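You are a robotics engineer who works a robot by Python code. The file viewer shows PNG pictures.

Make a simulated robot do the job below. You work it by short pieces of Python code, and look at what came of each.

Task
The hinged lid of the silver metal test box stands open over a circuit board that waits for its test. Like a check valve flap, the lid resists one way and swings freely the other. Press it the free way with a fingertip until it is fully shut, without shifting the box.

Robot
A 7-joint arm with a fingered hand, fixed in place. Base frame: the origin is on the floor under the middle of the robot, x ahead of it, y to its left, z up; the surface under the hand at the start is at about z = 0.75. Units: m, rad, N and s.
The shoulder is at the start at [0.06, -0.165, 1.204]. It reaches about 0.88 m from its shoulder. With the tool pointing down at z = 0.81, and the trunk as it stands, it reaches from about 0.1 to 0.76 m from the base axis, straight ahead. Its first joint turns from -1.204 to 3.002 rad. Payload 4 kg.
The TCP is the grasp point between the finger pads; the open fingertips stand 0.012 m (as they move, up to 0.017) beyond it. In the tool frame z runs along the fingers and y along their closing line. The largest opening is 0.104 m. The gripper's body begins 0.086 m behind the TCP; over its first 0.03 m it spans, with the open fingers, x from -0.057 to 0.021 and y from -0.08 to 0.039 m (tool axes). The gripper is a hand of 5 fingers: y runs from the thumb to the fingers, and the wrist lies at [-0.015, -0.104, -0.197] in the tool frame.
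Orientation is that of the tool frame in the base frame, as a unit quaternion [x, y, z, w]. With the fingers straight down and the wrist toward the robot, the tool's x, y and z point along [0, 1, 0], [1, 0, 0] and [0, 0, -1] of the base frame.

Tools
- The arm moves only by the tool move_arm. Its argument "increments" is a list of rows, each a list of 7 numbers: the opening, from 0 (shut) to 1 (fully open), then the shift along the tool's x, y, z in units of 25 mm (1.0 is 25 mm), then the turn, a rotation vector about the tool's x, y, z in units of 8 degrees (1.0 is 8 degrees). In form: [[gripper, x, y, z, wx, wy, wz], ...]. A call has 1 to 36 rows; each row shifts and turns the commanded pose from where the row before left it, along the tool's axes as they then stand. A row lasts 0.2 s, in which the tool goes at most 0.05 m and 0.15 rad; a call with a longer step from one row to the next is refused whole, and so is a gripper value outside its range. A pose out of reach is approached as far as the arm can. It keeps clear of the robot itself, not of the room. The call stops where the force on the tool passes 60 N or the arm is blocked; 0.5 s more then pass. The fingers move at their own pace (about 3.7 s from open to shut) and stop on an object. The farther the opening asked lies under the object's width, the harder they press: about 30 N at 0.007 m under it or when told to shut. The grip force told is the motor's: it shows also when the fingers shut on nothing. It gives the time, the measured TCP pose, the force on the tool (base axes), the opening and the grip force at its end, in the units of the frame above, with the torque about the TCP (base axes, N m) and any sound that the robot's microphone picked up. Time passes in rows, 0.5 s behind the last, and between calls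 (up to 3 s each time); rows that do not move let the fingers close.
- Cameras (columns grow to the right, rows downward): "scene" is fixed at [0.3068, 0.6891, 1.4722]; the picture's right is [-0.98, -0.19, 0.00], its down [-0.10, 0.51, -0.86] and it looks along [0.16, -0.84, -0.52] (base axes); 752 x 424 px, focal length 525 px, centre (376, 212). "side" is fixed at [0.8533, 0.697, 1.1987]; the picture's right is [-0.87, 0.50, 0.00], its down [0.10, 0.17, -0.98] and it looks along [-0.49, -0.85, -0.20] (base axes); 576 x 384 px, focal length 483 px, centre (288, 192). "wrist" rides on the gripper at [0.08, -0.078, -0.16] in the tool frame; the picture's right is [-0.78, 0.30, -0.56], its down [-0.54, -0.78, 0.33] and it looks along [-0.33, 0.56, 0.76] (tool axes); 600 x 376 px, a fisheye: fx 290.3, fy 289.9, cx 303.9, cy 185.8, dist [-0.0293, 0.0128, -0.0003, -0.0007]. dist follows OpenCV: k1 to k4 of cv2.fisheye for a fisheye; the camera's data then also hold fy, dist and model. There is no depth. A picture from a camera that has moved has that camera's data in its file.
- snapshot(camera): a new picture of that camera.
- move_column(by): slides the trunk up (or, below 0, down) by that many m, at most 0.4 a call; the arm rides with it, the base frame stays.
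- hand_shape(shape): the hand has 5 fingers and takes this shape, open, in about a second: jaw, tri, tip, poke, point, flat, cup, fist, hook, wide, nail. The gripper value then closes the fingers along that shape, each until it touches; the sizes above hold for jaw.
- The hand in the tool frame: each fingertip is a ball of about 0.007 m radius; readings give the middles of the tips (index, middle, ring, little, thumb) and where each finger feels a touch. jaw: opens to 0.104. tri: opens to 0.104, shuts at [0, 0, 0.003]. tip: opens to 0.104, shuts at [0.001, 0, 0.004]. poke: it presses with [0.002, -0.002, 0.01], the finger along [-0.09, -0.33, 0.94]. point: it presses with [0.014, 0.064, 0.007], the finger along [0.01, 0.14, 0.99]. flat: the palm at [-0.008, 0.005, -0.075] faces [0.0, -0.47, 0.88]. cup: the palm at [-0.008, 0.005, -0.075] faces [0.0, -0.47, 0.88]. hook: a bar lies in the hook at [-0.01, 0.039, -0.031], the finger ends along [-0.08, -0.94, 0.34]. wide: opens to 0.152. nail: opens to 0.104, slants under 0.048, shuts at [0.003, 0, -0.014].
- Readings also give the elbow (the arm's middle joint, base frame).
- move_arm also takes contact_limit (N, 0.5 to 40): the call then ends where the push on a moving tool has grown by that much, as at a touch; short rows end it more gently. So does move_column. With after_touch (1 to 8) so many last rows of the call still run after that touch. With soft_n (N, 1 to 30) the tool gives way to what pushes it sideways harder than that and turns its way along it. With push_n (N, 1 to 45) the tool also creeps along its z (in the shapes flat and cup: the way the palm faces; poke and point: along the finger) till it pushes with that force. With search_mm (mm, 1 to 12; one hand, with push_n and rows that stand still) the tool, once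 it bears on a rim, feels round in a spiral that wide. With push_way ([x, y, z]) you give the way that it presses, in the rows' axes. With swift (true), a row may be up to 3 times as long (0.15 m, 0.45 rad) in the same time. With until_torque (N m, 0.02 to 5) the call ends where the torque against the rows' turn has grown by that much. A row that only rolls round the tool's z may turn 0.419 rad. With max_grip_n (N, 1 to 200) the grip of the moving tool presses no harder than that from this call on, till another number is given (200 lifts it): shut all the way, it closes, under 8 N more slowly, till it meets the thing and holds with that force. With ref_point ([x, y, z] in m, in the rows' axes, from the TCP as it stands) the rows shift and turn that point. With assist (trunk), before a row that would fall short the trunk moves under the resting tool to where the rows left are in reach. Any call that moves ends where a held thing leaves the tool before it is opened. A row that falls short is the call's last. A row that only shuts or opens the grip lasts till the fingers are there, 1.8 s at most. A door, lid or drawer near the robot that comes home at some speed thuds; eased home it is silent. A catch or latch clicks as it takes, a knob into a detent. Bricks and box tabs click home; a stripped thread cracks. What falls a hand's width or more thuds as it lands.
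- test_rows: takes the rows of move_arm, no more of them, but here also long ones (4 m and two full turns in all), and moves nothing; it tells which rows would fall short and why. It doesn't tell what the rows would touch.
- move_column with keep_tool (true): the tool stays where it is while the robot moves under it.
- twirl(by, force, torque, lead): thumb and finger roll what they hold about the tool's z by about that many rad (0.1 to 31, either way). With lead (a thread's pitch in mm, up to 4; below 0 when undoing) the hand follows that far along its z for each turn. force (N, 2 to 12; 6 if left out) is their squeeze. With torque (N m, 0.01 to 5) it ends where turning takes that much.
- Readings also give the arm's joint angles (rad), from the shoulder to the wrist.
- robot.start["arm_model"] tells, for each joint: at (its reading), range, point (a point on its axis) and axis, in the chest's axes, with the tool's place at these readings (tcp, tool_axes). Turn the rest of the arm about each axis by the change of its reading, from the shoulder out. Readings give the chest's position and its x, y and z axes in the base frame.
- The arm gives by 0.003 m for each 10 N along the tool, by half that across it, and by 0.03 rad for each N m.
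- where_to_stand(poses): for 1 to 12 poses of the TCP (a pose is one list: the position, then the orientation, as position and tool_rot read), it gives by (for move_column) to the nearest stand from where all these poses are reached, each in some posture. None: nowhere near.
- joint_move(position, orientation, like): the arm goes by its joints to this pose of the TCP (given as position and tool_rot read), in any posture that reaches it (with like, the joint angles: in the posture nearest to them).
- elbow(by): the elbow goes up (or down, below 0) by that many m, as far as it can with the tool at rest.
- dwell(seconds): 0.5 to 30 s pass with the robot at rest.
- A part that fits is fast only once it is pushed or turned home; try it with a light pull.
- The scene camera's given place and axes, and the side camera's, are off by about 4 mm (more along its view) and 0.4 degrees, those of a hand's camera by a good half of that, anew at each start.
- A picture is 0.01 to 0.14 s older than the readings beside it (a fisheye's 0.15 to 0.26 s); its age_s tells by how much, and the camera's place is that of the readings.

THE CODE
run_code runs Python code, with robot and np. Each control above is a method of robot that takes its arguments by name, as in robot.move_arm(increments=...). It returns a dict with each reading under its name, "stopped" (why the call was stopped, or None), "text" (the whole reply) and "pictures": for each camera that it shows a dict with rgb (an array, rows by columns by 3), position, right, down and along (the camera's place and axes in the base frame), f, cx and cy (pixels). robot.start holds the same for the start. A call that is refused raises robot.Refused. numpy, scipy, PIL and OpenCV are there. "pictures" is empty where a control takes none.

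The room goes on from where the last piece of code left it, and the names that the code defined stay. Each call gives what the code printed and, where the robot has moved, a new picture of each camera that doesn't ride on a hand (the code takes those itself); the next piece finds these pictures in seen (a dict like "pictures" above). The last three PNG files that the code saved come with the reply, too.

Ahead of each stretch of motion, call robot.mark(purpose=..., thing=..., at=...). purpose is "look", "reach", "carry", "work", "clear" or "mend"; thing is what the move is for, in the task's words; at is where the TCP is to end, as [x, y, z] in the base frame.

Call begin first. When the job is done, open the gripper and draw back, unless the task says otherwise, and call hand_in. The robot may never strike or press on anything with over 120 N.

Request:
begin()

```text
The code runs in /workdir/runs/start0.
t: 0.0
position: [0.6265, -0.0204, 1.1614]
tool_rot: [0.708, 0.706, 0.0, -0.001]
wrist_force: [0.4, 0.2, -0.2]
torque: [0.01, -0.03, 0.0]
width: 0.1036
grasp_force: 0.0
shape: jaw
fingertips: [[0.0063, 0.0576, 0.0036], [-0.0114, 0.0591, 0.004], [-0.0284, 0.0585, 0.0006], [-0.0428, 0.0567, -0.019], [0.0001, -0.0595, 0.0018]]
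joint angles: [1.747, 0.464, -1.349, 1.545, -1.988, 1.559, -2.107]
elbow: [0.3667, -0.3002, 1.2621]
trunk travel left (down, up): [-0.699, 0.211]
chest position: [0.0041, -0.0023, 1.2034]
chest axes: [[1.0, 0.0002, -0.0032], [-0.0002, 1.0, 0.0018], [0.0032, -0.0018, 1.0]]
at 0 s; pictures: scene, side
```

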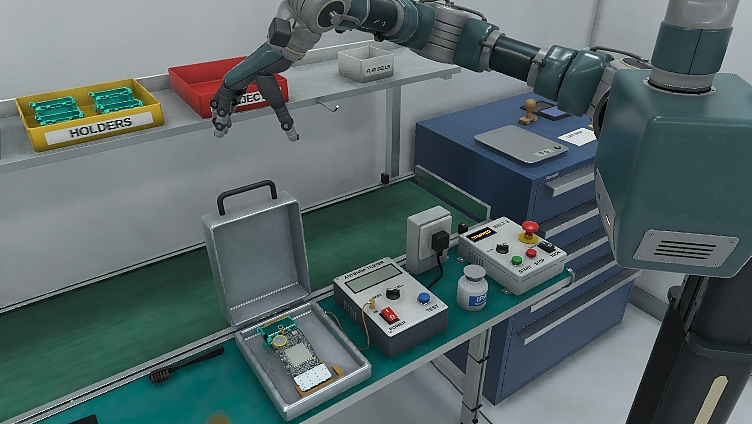

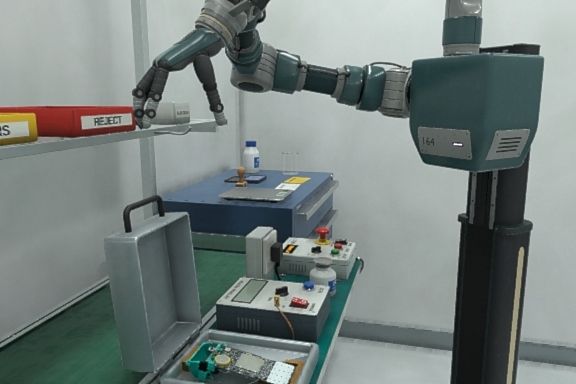

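```python
from PIL import Image
import cv2
print(robot.start.keys())
P={}
for c in ['scene','side','wrist']:
    r=robot.snapshot(camera=c)
    P[c]=r['pictures'][c]
    print(c,{k:v for k,v in P[c].items() if k!='rgb'})
def crop(p,box,s,name):
    im=Image.fromarray(p['rgb']).crop(box)
    im=im.resize((im.width*s,im.height*s),Image.LANCZOS); im.save(name)
crop(P['scene'],(180,160,420,424),5,'a.png')
crop(P['side'],(80,180,340,384),5,'b.png')
crop(P['wrist'],(0,0,600,376),2,'c.png')
print(robot.start['arm_model'])
```

```text
dict_keys(['stopped', 'text', 't', 'position', 'tool_rot', 'wrist_force', 'torque', 'width', 'grasp_force', 'shape', 'fingertips', 'joint angles', 'elbow', 'trunk travel left (down, up)', 'chest position', 'chest axes', 'pictures', 'arm_model'])
scene {'position': array([0.3068, 0.6891, 1.4722]), 'right': array([-0.9825, -0.1862,  0.    ]), 'down': array([-0.096 ,  0.5067, -0.8567]), 'along': array([ 0.1595, -0.8418, -0.5158]), 'f': 525.2, 'cx': 376.0, 'cy': 212.0, 'age_s': 0.039}
side {'position': array([0.8533, 0.697 , 1.1987]), 'right': array([-0.8652,  0.5014,  0.    ]), 'down': array([ 0.0993,  0.1714, -0.9802]), 'along': array([-0.4915, -0.8481, -0.1981]), 'f': 482.8, 'cx': 288.0, 'cy': 192.0, 'age_s': 0.041}
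wrist {'position': array([0.5488, 0.0589, 1.3214]), 'right': array([ 0.2978, -0.7769,  0.5548]), 'down': array([-0.7782, -0.5341, -0.3304]), 'along': array([ 0.553 , -0.3333, -0.7637]), 'f': 290.3, 'cx': 303.9, 'cy': 185.8, 'fy': 289.9, 'dist': array([-0.0293,  0.0128, -0.0003, -0.0007]), 'model': 'fisheye', 'age_s': 0.169}
{'at': [1.74777, 0.46478, -1.34914, 1.54479, -1.9881, 1.55788, -2.10696], 'range': [[-1.15192, 2.96706], [-0.40143, 2.56563], [-2.56563, 2.56563], [0.03491, 2.51327], [-2.86234, 2.86234], [-2.00713, 2.00713], [-3.00197, 3.00197]], 'point': [[0.0562, -0.0928, 0.0003], [0.0562, -0.1628, 0.0004], [0.1459, -0.2085, 0.0168], [0.363, -0.2977, 0.061], [0.4227, -0.219, 0.0945], [0.5127, -0.0317, 0.1591], [0.5461, -0.0318, 0.1154]], 'axis': [[0.0, -1.0, 0.0018], [0.1792, -0.0018, -0.9838], [0.8794, -0.448, 0.161], [-0.2718, -0.1948, 0.9424], [0.4136, 0.8606, 0.2971], [-0.6842, 0.5091, -0.5222], [0.606, -0.0015, -0.7955]], 'slides': [False, False, False, False, False, False, False], 'tcp': [0.6182, -0.0171, -0.0376], 'tool_axes': [[-0.0006, 1.0, -0.0024], [1.0, 0.0006, 0.0052], [0.0052, -0.0024, -1.0]]}
at 0 s; pictures: a.png, b.png, c.png
```

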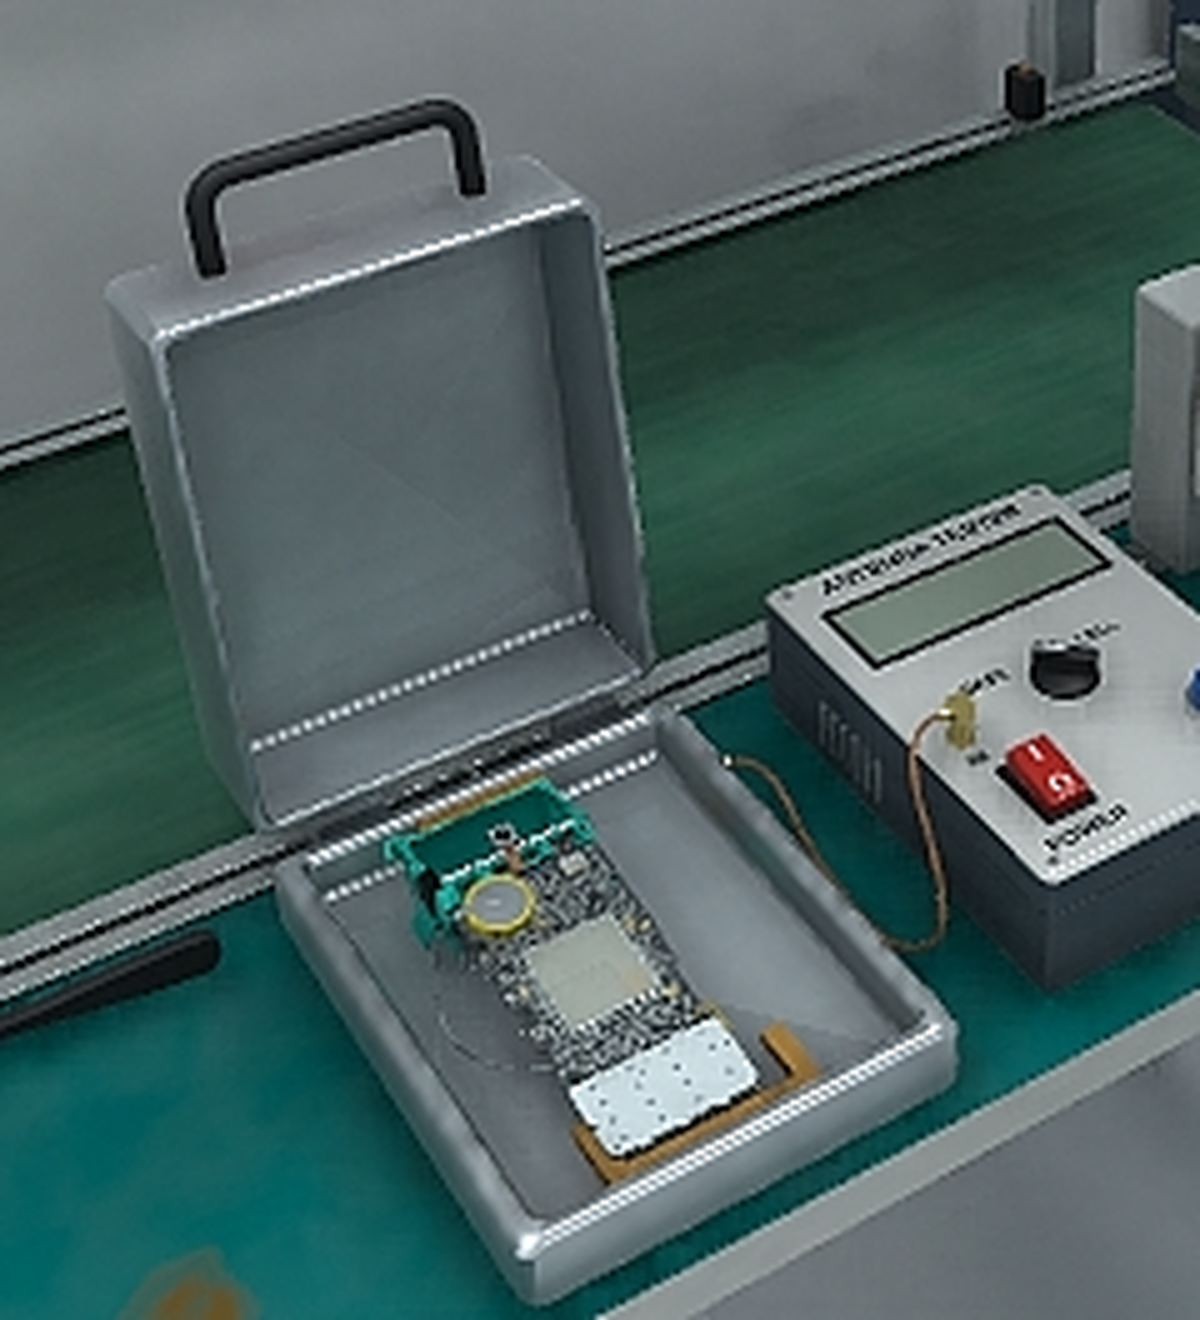

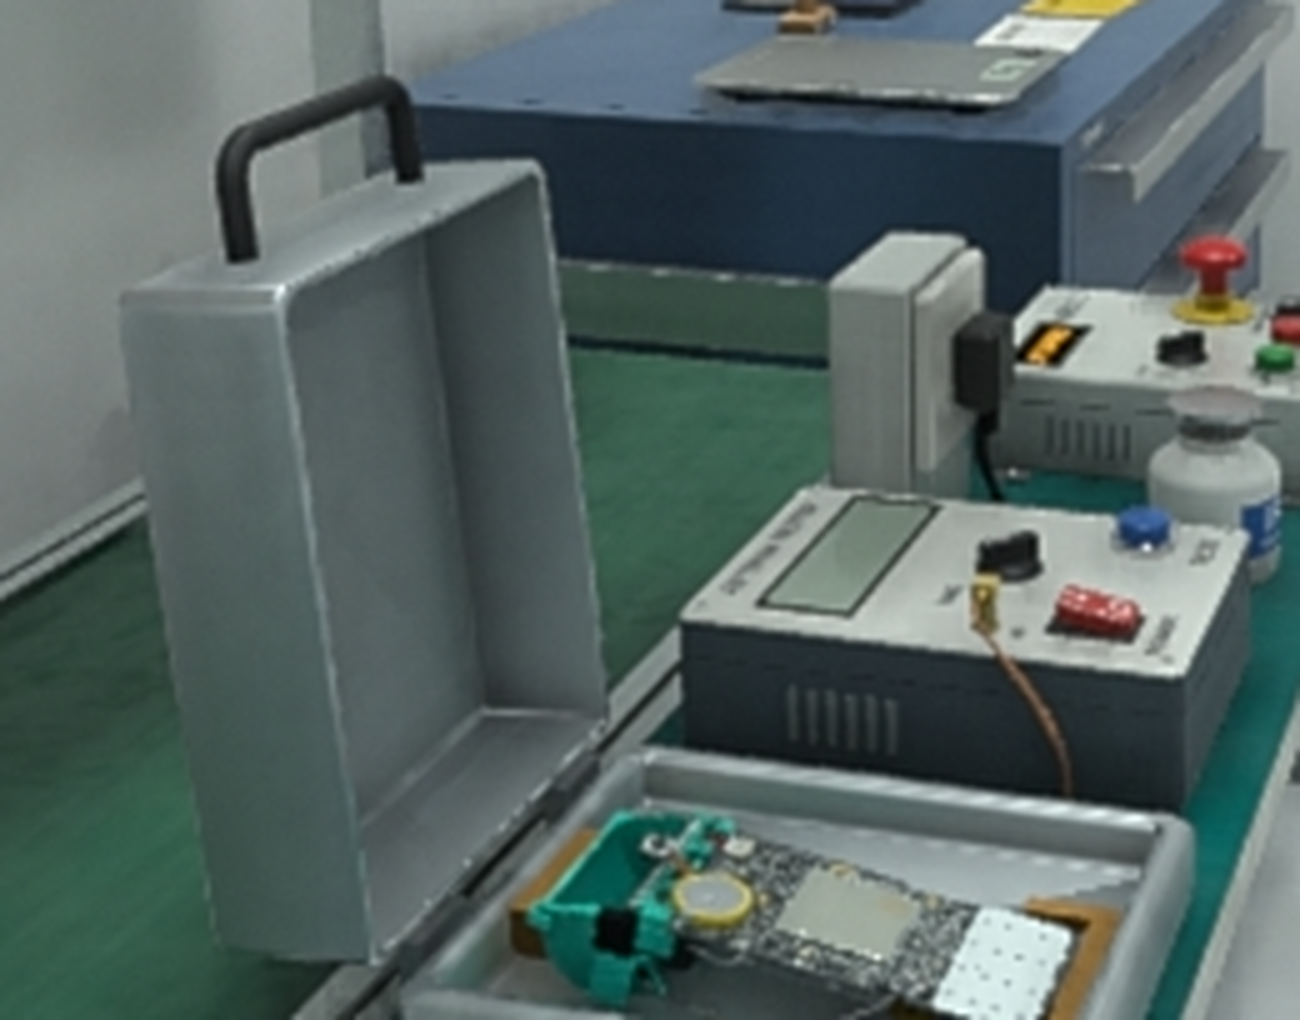

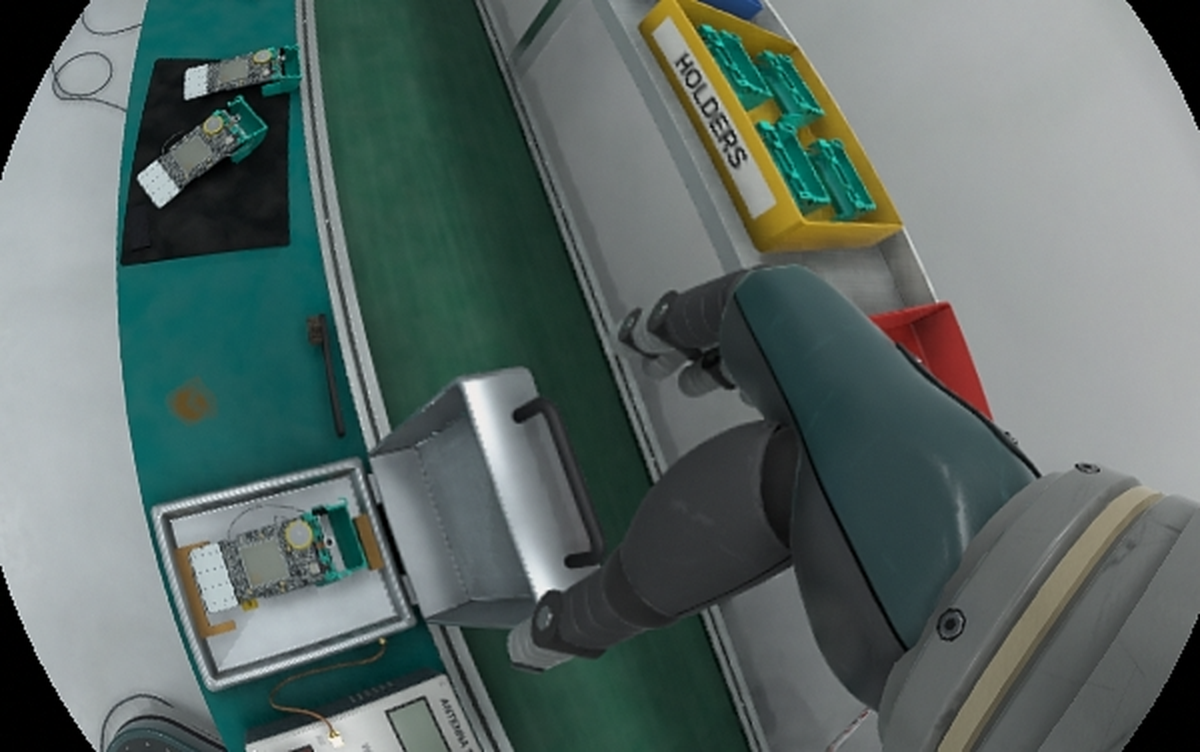

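```python
def ray(p,u,v):
    if p.get('model')=='fisheye':
        K=np.array([[p['f'],0,p['cx']],[0,p['fy'],p['cy']],[0,0,1]])
        x,y=cv2.fisheye.undistortPoints(np.array([[[u,v]]],float),K,np.array(p['dist']))[0,0]
    else:
        x=(u-p['cx'])/p['f'];y=(v-p['cy'])/p['f']
    d=p['along']+x*p['right']+y*p['down']
    return np.array(p['position']),d/np.linalg.norm(d)
def proj(p,X):
    X=np.atleast_2d(X)-p['position']
    c=np.stack([X@p['right'],X@p['down'],X@p['along']],1)
    if p.get('model')=='fisheye':
        K=np.array([[p['f'],0,p['cx']],[0,p['fy'],p['cy']],[0,0,1]])
        return cv2.fisheye.projectPoints(c[None],np.zeros(3),np.zeros(3),K,np.array(p['dist']))[0][0]
    return np.stack([c[:,0]/c[:,2]*p['f']+p['cx'],c[:,1]/c[:,2]*p['f']+p['cy']],1)
def tri(rs):
    A=np.zeros((3,3));b=np.zeros(3)
    for o,d in rs:
        M=np.eye(3)-np.outer(d,d);A+=M;b+=M@o
    X=np.linalg.solve(A,b)
    return X,[round(float(np.linalg.norm(np.cross(X-o,d))),4) for o,d in rs]
def T(sc=None,si=None,w=None):
    rs=[]
    if sc: rs.append(ray(P['scene'],180+sc[0]/5-.5,160+sc[1]/5-.5))
    if si: rs.append(ray(P['side'],80+si[0]/5-.5,180+si[1]/5-.5))
    if w: rs.append(ray(P['wrist'],w[0]/2-.5,w[1]/2-.5))
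    return tri(rs)
np.set_printoptions(precision=4,suppress=True,linewidth=150)
pts={'hL':((212,272),(241,260),(520,415)),'hR':((472,191),(410,180),(570,561)),
'hTL':((205,185),(235,145),(543,403)),'hTR':((452,108),(395,85),(598,558)),
'rimTL':((160,338),(282,293),(462,380)),'rimTR':((590,203),(538,165),None),
'outTL':((108,285),(122,297),(527,368)),'outTR':((528,157),(385,168),None),
'rimBL':((262,830),(372,960),(370,455)),'rimBR':((652,668),(607,718),(428,622)),
'outBL':((208,775),(215,945),None),
'bBL':((285,865),(410,995),(360,460)),'bBR':((665,708),(645,750),(415,622)),'bFR':((950,1020),(1185,820),(208,690)),'bFL':((528,1250),None,(153,508))}
X={}
for k,v in pts.items():
    X[k],e=T(*v);print(k,X[k],e)
# shelf
print('yellow bin bottom front right',tri([ray(P['scene'],164,123),ray(P['wrist'],380,125),ray(P['side'],37,140)]))
print('yellow bin top front right',tri([ray(P['scene'],160,103),ray(P['wrist'],402,112),ray(P['side'],35,115)]))
crop(P['scene'],(0,0,480,220),3,'a.png')
crop(P['side'],(0,0,320,220),4,'b.png')
crop(P['wrist'],(60,160,340,376),5,'c.png')
```

```text
hL [ 0.7141 -0.0319  0.9971] [0.0031, 0.0037, 0.003]
hR [ 0.6433 -0.1004  0.9985] [0.0034, 0.0036, 0.0028]
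hTL [ 0.7121 -0.0326  1.0318] [0.0024, 0.0023, 0.002]
hTR [ 0.6456 -0.1006  1.0317] [0.0051, 0.0028, 0.0036]
rimTL [0.7122 0.0123 0.998 ] [0.0029, 0.0038, 0.0031]
rimTR [ 0.5984 -0.0925  1.0003] [0.0018, 0.0018]
outTL [ 0.7496 -0.0238  0.9929] [0.0033, 0.0035, 0.0029]
outTR [ 0.6387 -0.137   0.9931] [0.0, 0.0]
rimBL [0.7006 0.0255 0.7907] [0.0034, 0.003, 0.0024]
rimBR [ 0.5851 -0.0901  0.7909] [0.0039, 0.0039, 0.003]
outBL [0.7371 0.0017 0.7924] [0.002, 0.002]
bBL [0.6921 0.0309 0.7797] [0.0022, 0.004, 0.003]
bBR [ 0.5776 -0.08    0.7805] [0.0038, 0.0066, 0.0051]
bFR [0.4332 0.0646 0.7833] [0.0036, 0.0029, 0.0024]
bFL [0.5485 0.1772 0.7796] [0.0008, 0.0008]
yellow bin bottom front right (array([ 0.8205, -0.0834,  1.137 ]), [0.0041, 0.0033, 0.0042])
yellow bin top front right (array([ 0.8198, -0.0839,  1.1725]), [0.0044, 0.0034, 0.0043])
at 0 s; pictures: a.png, b.png, c.png
```

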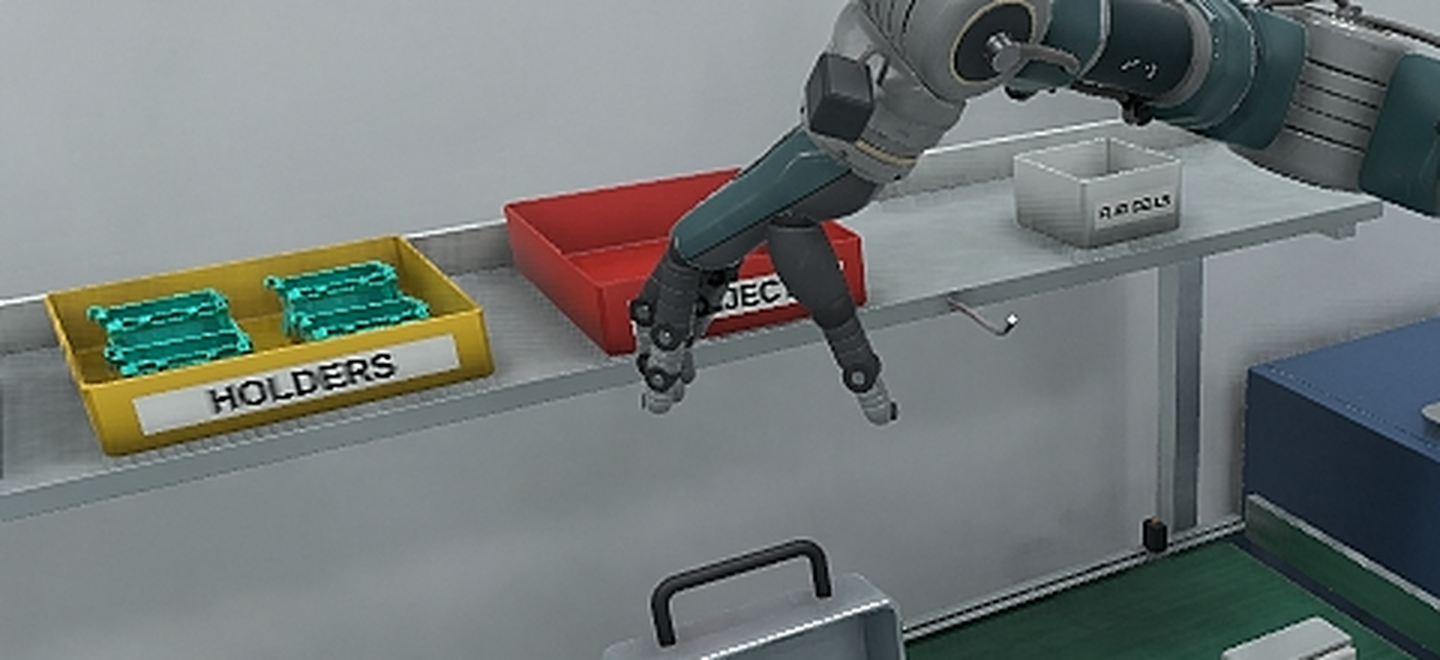

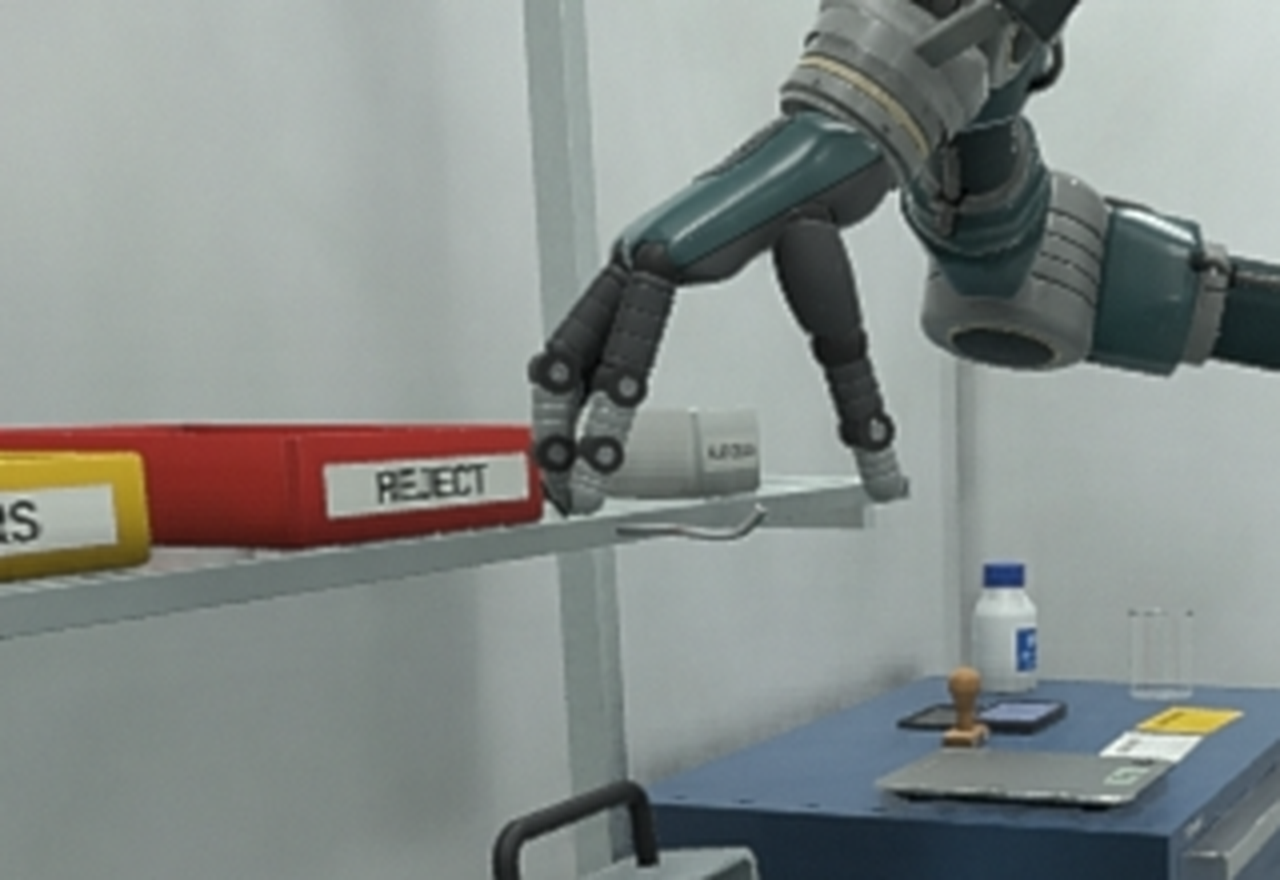

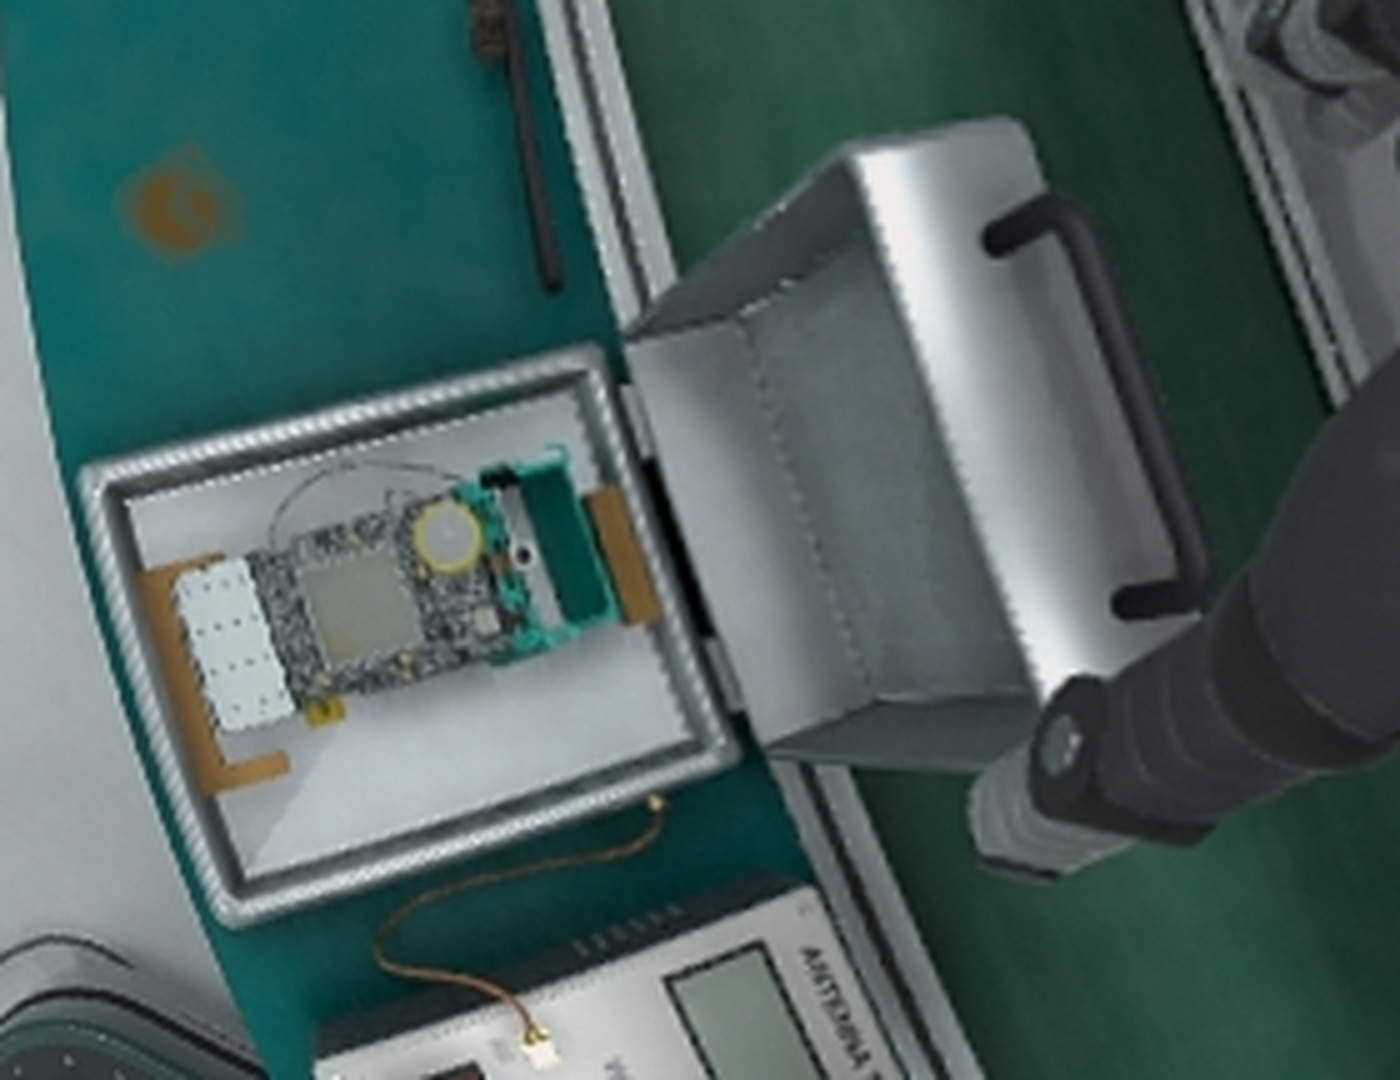

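```python
def plane(p,a,b):
    o,d1=ray(p,*a);_,d2=ray(p,*b);n=np.cross(d1,d2);n/=np.linalg.norm(n);return n,n@o
def onplane(p,uv,n,c):
    o,d=ray(p,*uv);return o+d*(c-n@o)/(n@d)
n,c=plane(P['side'],(0,638/4-.5),(150,545/4-.5))
for uv in [(0,522/3-.5),(200,(522-302*600/1380)/3-.5),(460,220/3-.5)]:
    print('shelf lower edge',onplane(P['scene'],uv,n,c))
print('red bin FL top',tri([ray(P['scene'],598/3-.5,287/3-.5),ray(P['side'],295/4-.5,435/4-.5)]))
print('red bin FR top',tri([ray(P['scene'],862/3-.5,236/3-.5),ray(P['side'],538/4-.5,428/4-.5)]))
print('hook tip',tri([ray(P['scene'],1012/3-.5,318/3-.5),ray(P['side'],762/4-.5,510/4-.5)]))
print('thumb',tri([ray(P['scene'],878/3-.5,410/3-.5),ray(P['side'],885/4-.5,483/4-.5),ray(P['wrist'],532/2,648/2)]))
print('index',tri([ray(P['scene'],660/3-.5,400/3-.5),ray(P['side'],585/4-.5,497/4-.5)]))
robot.mark(purpose='reach',thing='lid of the silver metal test box',at=[0.63,-0.11,0.99])
r=robot.hand_shape(shape='point');print(r['text'])
Q={c:robot.snapshot(camera=c)['pictures'][c] for c in ['scene','side','wrist']}
crop(Q['scene'],(190,0,370,160),7,'a.png')
crop(Q['side'],(110,0,290,150),7,'b.png')
crop(Q['wrist'],(0,0,600,376),2,'c.png')
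```

```text
shelf lower edge [0.9875 0.1056 1.1177]
shelf lower edge [ 0.7746 -0.1084  1.1178]
shelf lower edge [ 0.3409 -0.5444  1.118 ]
red bin FL top (array([ 0.7636, -0.1074,  1.1799]), [0.0019, 0.0019])
red bin FR top (array([ 0.6474, -0.2262,  1.1796]), [0.003, 0.003])
hook tip (array([ 0.5487, -0.2075,  1.1398]), [0.0029, 0.0029])
thumb (array([ 0.5655, -0.0168,  1.1604]), [0.0043, 0.004, 0.0034])
index (array([ 0.6817, -0.005 ,  1.1594]), [0.0018, 0.0018])
t: 1.6
position: [0.6265, -0.0205, 1.1612]
tool_rot: [0.708, 0.706, 0.0, -0.001]
wrist_force: [-0.4, 0.5, -0.8]
torque: [0.01, 0.0, 0.01]
width: 0.0
grasp_force: 0.0
shape: point
fingertips: [[0.0142, 0.0661, -0.0022], [-0.0094, -0.0084, -0.0519], [-0.0249, -0.0095, -0.0603], [-0.0383, -0.0113, -0.0628], [0.0173, 0.0324, -0.0259]]
joint angles: [1.747, 0.464, -1.349, 1.545, -1.988, 1.557, -2.107]
elbow: [0.3667, -0.3002, 1.2621]
trunk travel left (down, up): [-0.699, 0.211]
chest position: [0.004, -0.0023, 1.2034]
chest axes: [[1.0, 0.0, -0.0031], [0.0, 1.0, 0.0018], [0.0031, -0.0018, 1.0]]
at 2 s; pictures: scene, side, a.png, b.png, c.png
```

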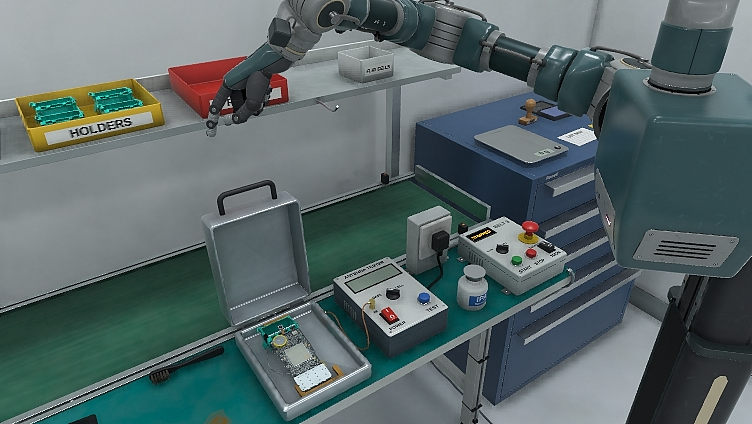

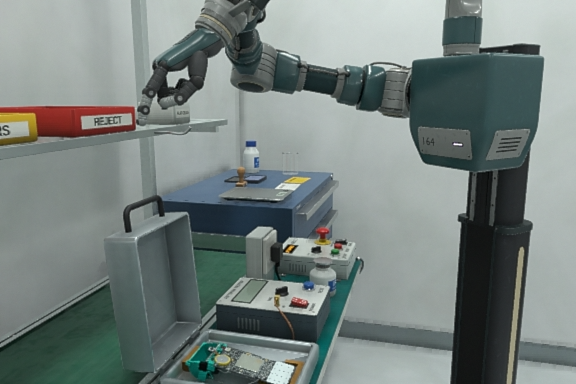

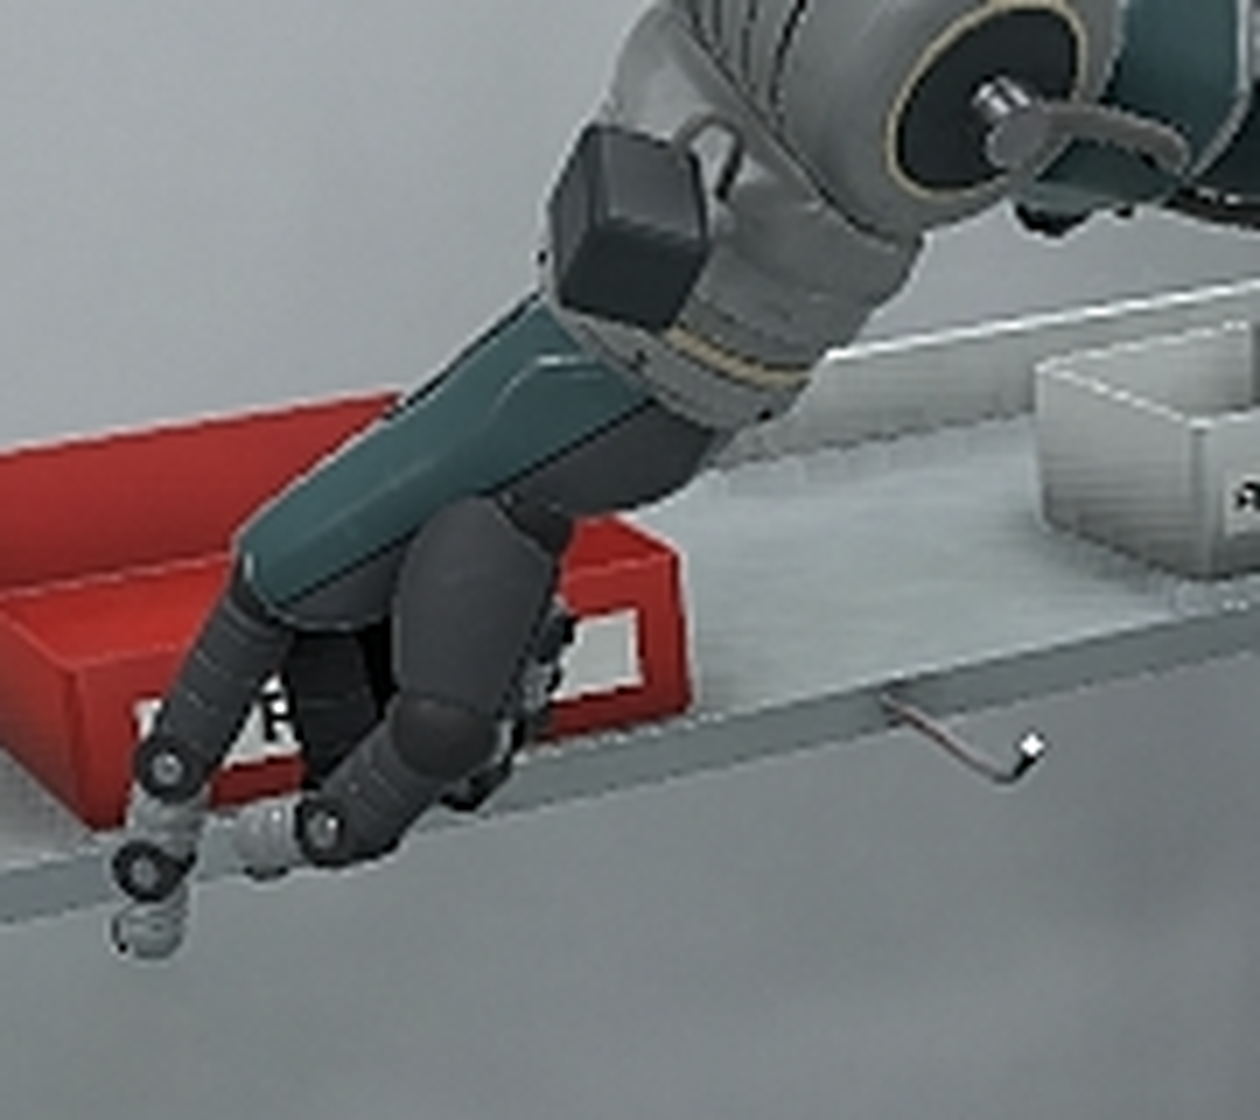

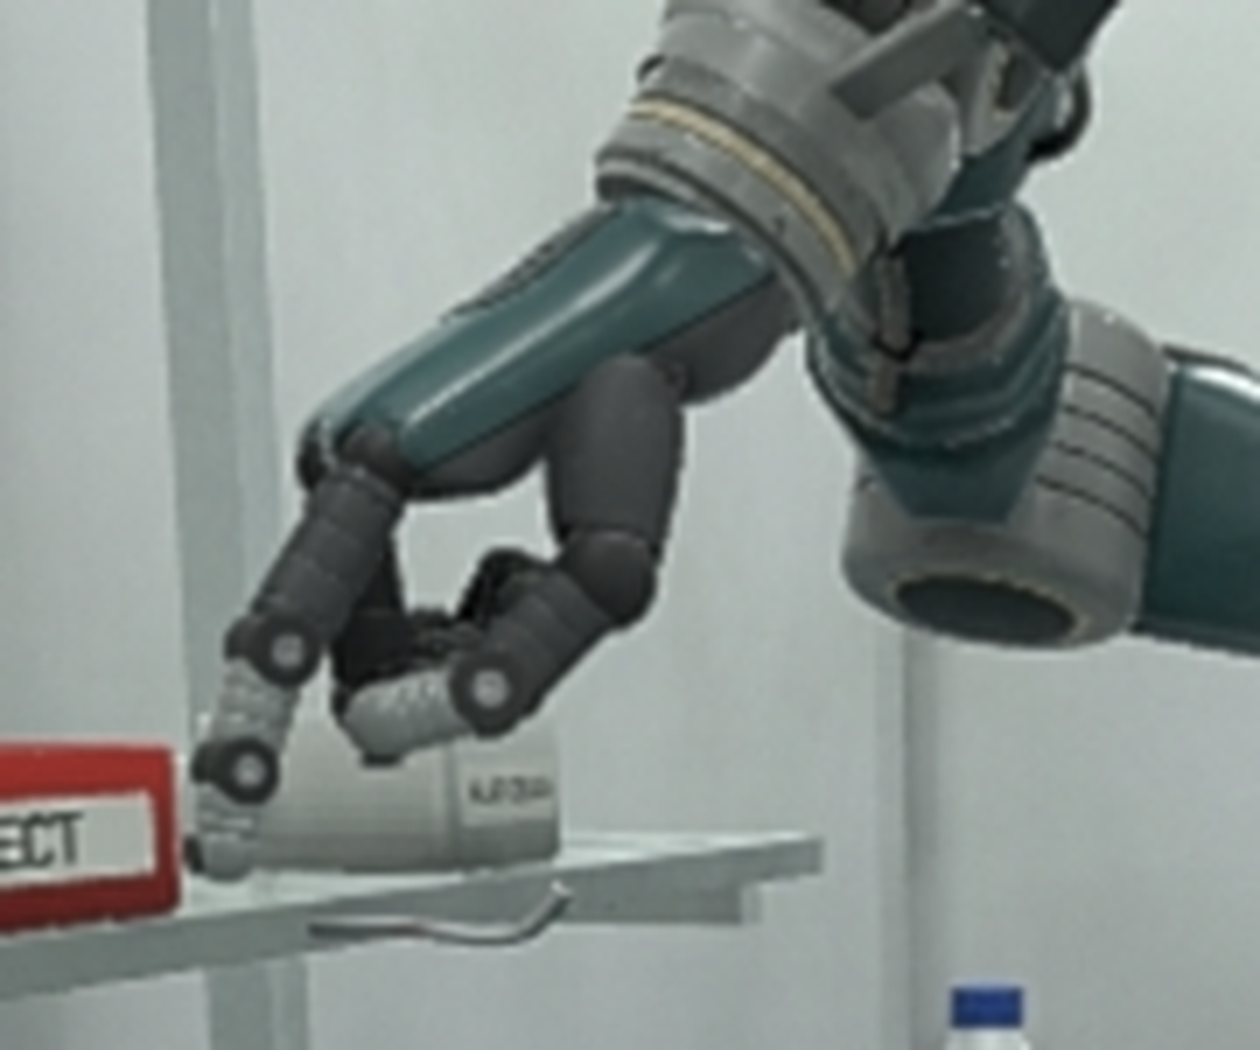

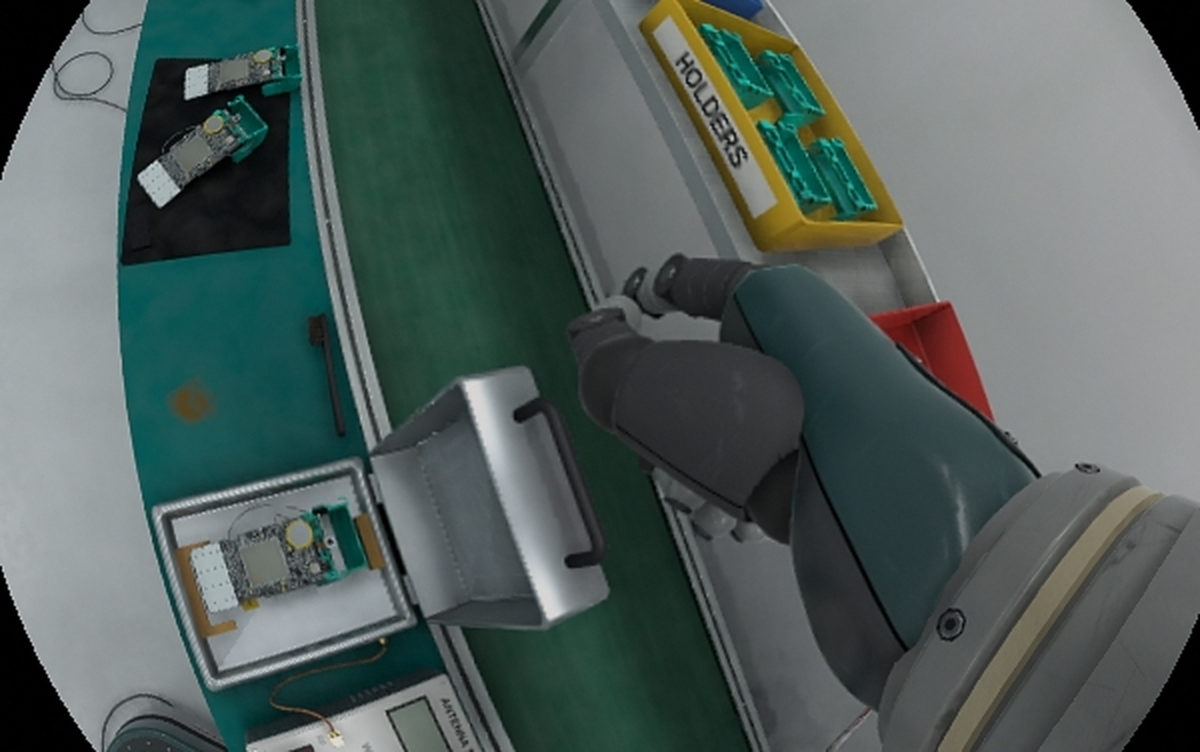

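```python
from scipy.spatial.transform import Rotation as Rot, Slerp
from scipy.optimize import least_squares
R0=Rot.from_quat(r['tool_rot']).as_matrix();p0=np.array(r['position'])
obs=[]
def conv(sc,si,w):
    o={}
    if sc:o['scene']=(180+sc[0]/5-.5,160+sc[1]/5-.5)
    if si:o['side']=(80+si[0]/5-.5,180+si[1]/5-.5)
    if w:o['wrist']=(w[0]/2-.5,w[1]/2-.5)
    return o
def conv2(sc,si,w=None):
    o={'scene':(190+sc[0]/7-.5,sc[1]/7-.5),'side':(110+si[0]/7-.5,si[1]/7-.5)}
    if w:o['wrist']=(w[0]/2-.5,w[1]/2-.5)
    return o
pts['rimTR']=((590,203),(538,165),(548,626));pts['outTR']=((528,157),None,(607,593))
O={k:conv(*v) for k,v in pts.items()}
O.update(itip=conv2((148,930),(222,848)),idip=conv2((146,872),(250,770),(636,280)),ipip=conv2((166,768),(287,650),(672,268)),imcp=conv2((270,590),(365,460)),
 ttip=conv2((245,835),(372,718)),tip_=conv2((324,828),(490,688),(595,318)),tmcp=conv2((445,730),(610,572),(625,385)),tbase=conv2((490,540),(625,400)))
O['ybb']={'scene':(493/3-.5,374/3-.5),'side':(149/4-.5,562/4-.5),'wrist':(380,125)}
O['redFL']={'scene':(598/3-.5,287/3-.5),'side':(295/4-.5,435/4-.5)}
O['hook']={'scene':(1012/3-.5,318/3-.5),'side':(762/4-.5,510/4-.5)}
O['testerBL']=conv((768,597),(683,615),(445,675));O['testerFL']=conv((1052,882),(1180,675),None);O['testerBR']=conv((1040,485),(805,488),None)
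O['sma']=conv((961,698),(985,582),(337,742))
known={'itip':p0+R0@np.array(r['fingertips'][0]),'ttip':p0+R0@np.array(r['fingertips'][4])}
names=list(O);cams=['scene','side','wrist']
X0=np.array([tri([ray(Q[c],*uv) for c,uv in O[k].items()])[0] for k in names])
def adj(p,d):
    q=dict(p);M=Rot.from_rotvec(d[3:]).as_matrix();q['position']=p['position']+d[:3]
    for k in['right','down','along']:q[k]=M@p[k]
    return q
def res(v):
    C={c:adj(Q[c],v[6*i:6*i+6]) for i,c in enumerate(cams)};XX=v[18:].reshape(-1,3);e=[]
    for i,s in enumerate([1,1,.55]): e+=list(v[6*i:6*i+3]/(.004*s))+list(v[6*i+3:6*i+6]/(.007*s))
    for k,x in zip(names,XX):
        for c,uv in O[k].items(): e+=list((proj(C[c],x)[0]-uv)/.9)
        if k in known:e+=list((x-known[k])/.002)
    return np.array(e)
s=least_squares(res,np.r_[np.zeros(18),X0.ravel()],loss='soft_l1',x_scale=.005)
D={c:s.x[6*i:6*i+6] for i,c in enumerate(cams)};print(D,s.cost)
C={c:adj(Q[c],D[c]) for c in cams}
X=dict(zip(names,s.x[18:].reshape(-1,3)))
av=(X['bBL']-X['bBR'])+(X['bFL']-X['bFR'])+(X['rimTL']-X['rimTR'])+(X['rimBL']-X['rimBR'])
fv=(X['bFL']-X['bBL'])+(X['bFR']-X['bBR'])
print(np.degrees(np.arctan2(av[1],av[0])),np.degrees(np.arctan2(fv[1],fv[0])))
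ya=(np.arctan2(av[1],av[0])+np.arctan2(fv[1],fv[0])-np.pi/2)/2
A=np.array([np.cos(ya),np.sin(ya),0]);F=np.array([-np.sin(ya),np.cos(ya),0]);Z=np.array([0,0,1.])
B=np.stack([A,F,Z],1)
H0=(X['bBL']+X['bBR'])/2
print('H0',H0)
for k in names: print(k,X[k],'box',B.T@(X[k]-H0),'tool',R0.T@(X[k]-p0))
```

```text
{'scene': array([ 0.0015,  0.0009,  0.0033, -0.0005,  0.0051, -0.007 ]), 'side': array([ 0.0019, -0.0013,  0.0001,  0.001 ,  0.0082,  0.0043]), 'wrist': array([-0.004 , -0.0016, -0.0033, -0.0021, -0.004 ,  0.0025])} 36.910125954393735
44.733239683382294 134.7797842889594
H0 [ 0.6324 -0.0287  0.7786]
hL [ 0.7129 -0.0366  0.9955] box [ 0.0516 -0.0622  0.2169] tool [-0.0161  0.0867  0.1656]
hR [ 0.6417 -0.1053  0.997 ] box [-0.0474 -0.0609  0.2184] tool [-0.085   0.0157  0.1641]
hTL [ 0.7105 -0.0369  1.0305] box [ 0.0497 -0.0607  0.2519] tool [-0.0163  0.0842  0.1306]
hTR [ 0.6442 -0.1046  1.0305] box [-0.0451 -0.0621  0.2519] tool [-0.0842  0.0181  0.1306]
rimTL [0.7109 0.0079 0.9965] box [ 0.0815 -0.0292  0.218 ] tool [0.0284 0.0846 0.1646]
rimTR [ 0.5966 -0.1062  0.9969] box [-0.08   -0.0298  0.2183] tool [-0.086  -0.0294  0.1643]
outTL [ 0.7487 -0.0285  0.991 ] box [ 0.0827 -0.0817  0.2124] tool [-0.0079  0.1225  0.17  ]
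outTR [ 0.6328 -0.1399  0.9944] box [-0.0781 -0.0792  0.2158] tool [-0.1196  0.0068  0.1666]
rimBL [0.6985 0.0213 0.7888] box [ 0.0821 -0.011   0.0103] tool [0.0415 0.0724 0.3723]
rimBR [ 0.5827 -0.0948  0.7894] box [-0.0818 -0.0119  0.0108] tool [-0.0749 -0.0431  0.3718]
outBL [ 0.7369 -0.0124  0.786 ] box [ 0.0857 -0.062   0.0074] tool [0.0079 0.111  0.3751]
bBL [0.6897 0.0268 0.7778] box [ 0.0798 -0.0009 -0.0007] tool [0.0469 0.0636 0.3834]
bBR [ 0.5752 -0.0843  0.7793] box [-0.0798  0.0009  0.0007] tool [-0.0644 -0.0506  0.3819]
bFR [0.4305 0.0602 0.7829] box [-0.0808  0.2054  0.0043] tool [ 0.0796 -0.1957  0.3787]
bFL [0.5451 0.1739 0.7786] box [ 0.0806  0.2054 -0.    ] tool [ 0.1936 -0.0814  0.383 ]
itip [ 0.6918 -0.0064  1.163 ] box [ 0.0579 -0.026   0.3844] tool [ 0.0143  0.0653 -0.0018]
idip [ 0.6868 -0.0007  1.1789] box [ 0.0584 -0.0184  0.4003] tool [ 0.02    0.0602 -0.0177]
ipip [ 0.6779 -0.0011  1.2022] box [ 0.0517 -0.0124  0.4236] tool [ 0.0196  0.0513 -0.041 ]
imcp [ 0.6563 -0.0153  1.2395] box [ 0.0264 -0.0073  0.461 ] tool [ 0.0054  0.0297 -0.0784]
ttip [ 0.6615 -0.0021  1.1886] box [ 0.0394 -0.0015  0.41  ] tool [ 0.0186  0.0349 -0.0274]
tip_ [0.6442 0.0147 1.1984] box [0.039  0.0226 0.4199] tool [ 0.0353  0.0176 -0.0372]
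tmcp [0.616  0.0094 1.2198] box [0.0152 0.0387 0.4413] tool [ 0.03   -0.0107 -0.0586]
tbase [ 0.603  -0.0081  1.2543] box [-0.0064  0.0353  0.4757] tool [ 0.0125 -0.0236 -0.093 ]
ybb [ 0.8221 -0.0895  1.1339] box [ 0.0918 -0.1767  0.3553] tool [-0.0685  0.1958  0.027 ]
redFL [ 0.7665 -0.1235  1.178 ] box [ 0.0284 -0.1617  0.3994] tool [-0.1026  0.1403 -0.0171]
hook [ 0.5476 -0.2256  1.1384] box [-0.1988 -0.0801  0.3599] tool [-0.2053 -0.0783  0.0226]
testerBL [ 0.5416 -0.1223  0.81  ] box [-0.1304 -0.0025  0.0315] tool [-0.1025 -0.0841  0.3512]
testerFL [0.4031 0.0146 0.8101] box [-0.1323  0.1923  0.0315] tool [ 0.034  -0.223   0.3515]
testerBR [ 0.4456 -0.2201  0.8097] box [-0.2674 -0.0044  0.0312] tool [-0.2006 -0.1798  0.3514]
sma [ 0.4485 -0.0508  0.8313] box [-0.1461  0.1138  0.0527] tool [-0.0312 -0.1774  0.3301]
at 2 s; pictures: none, as the robot has not moved
```

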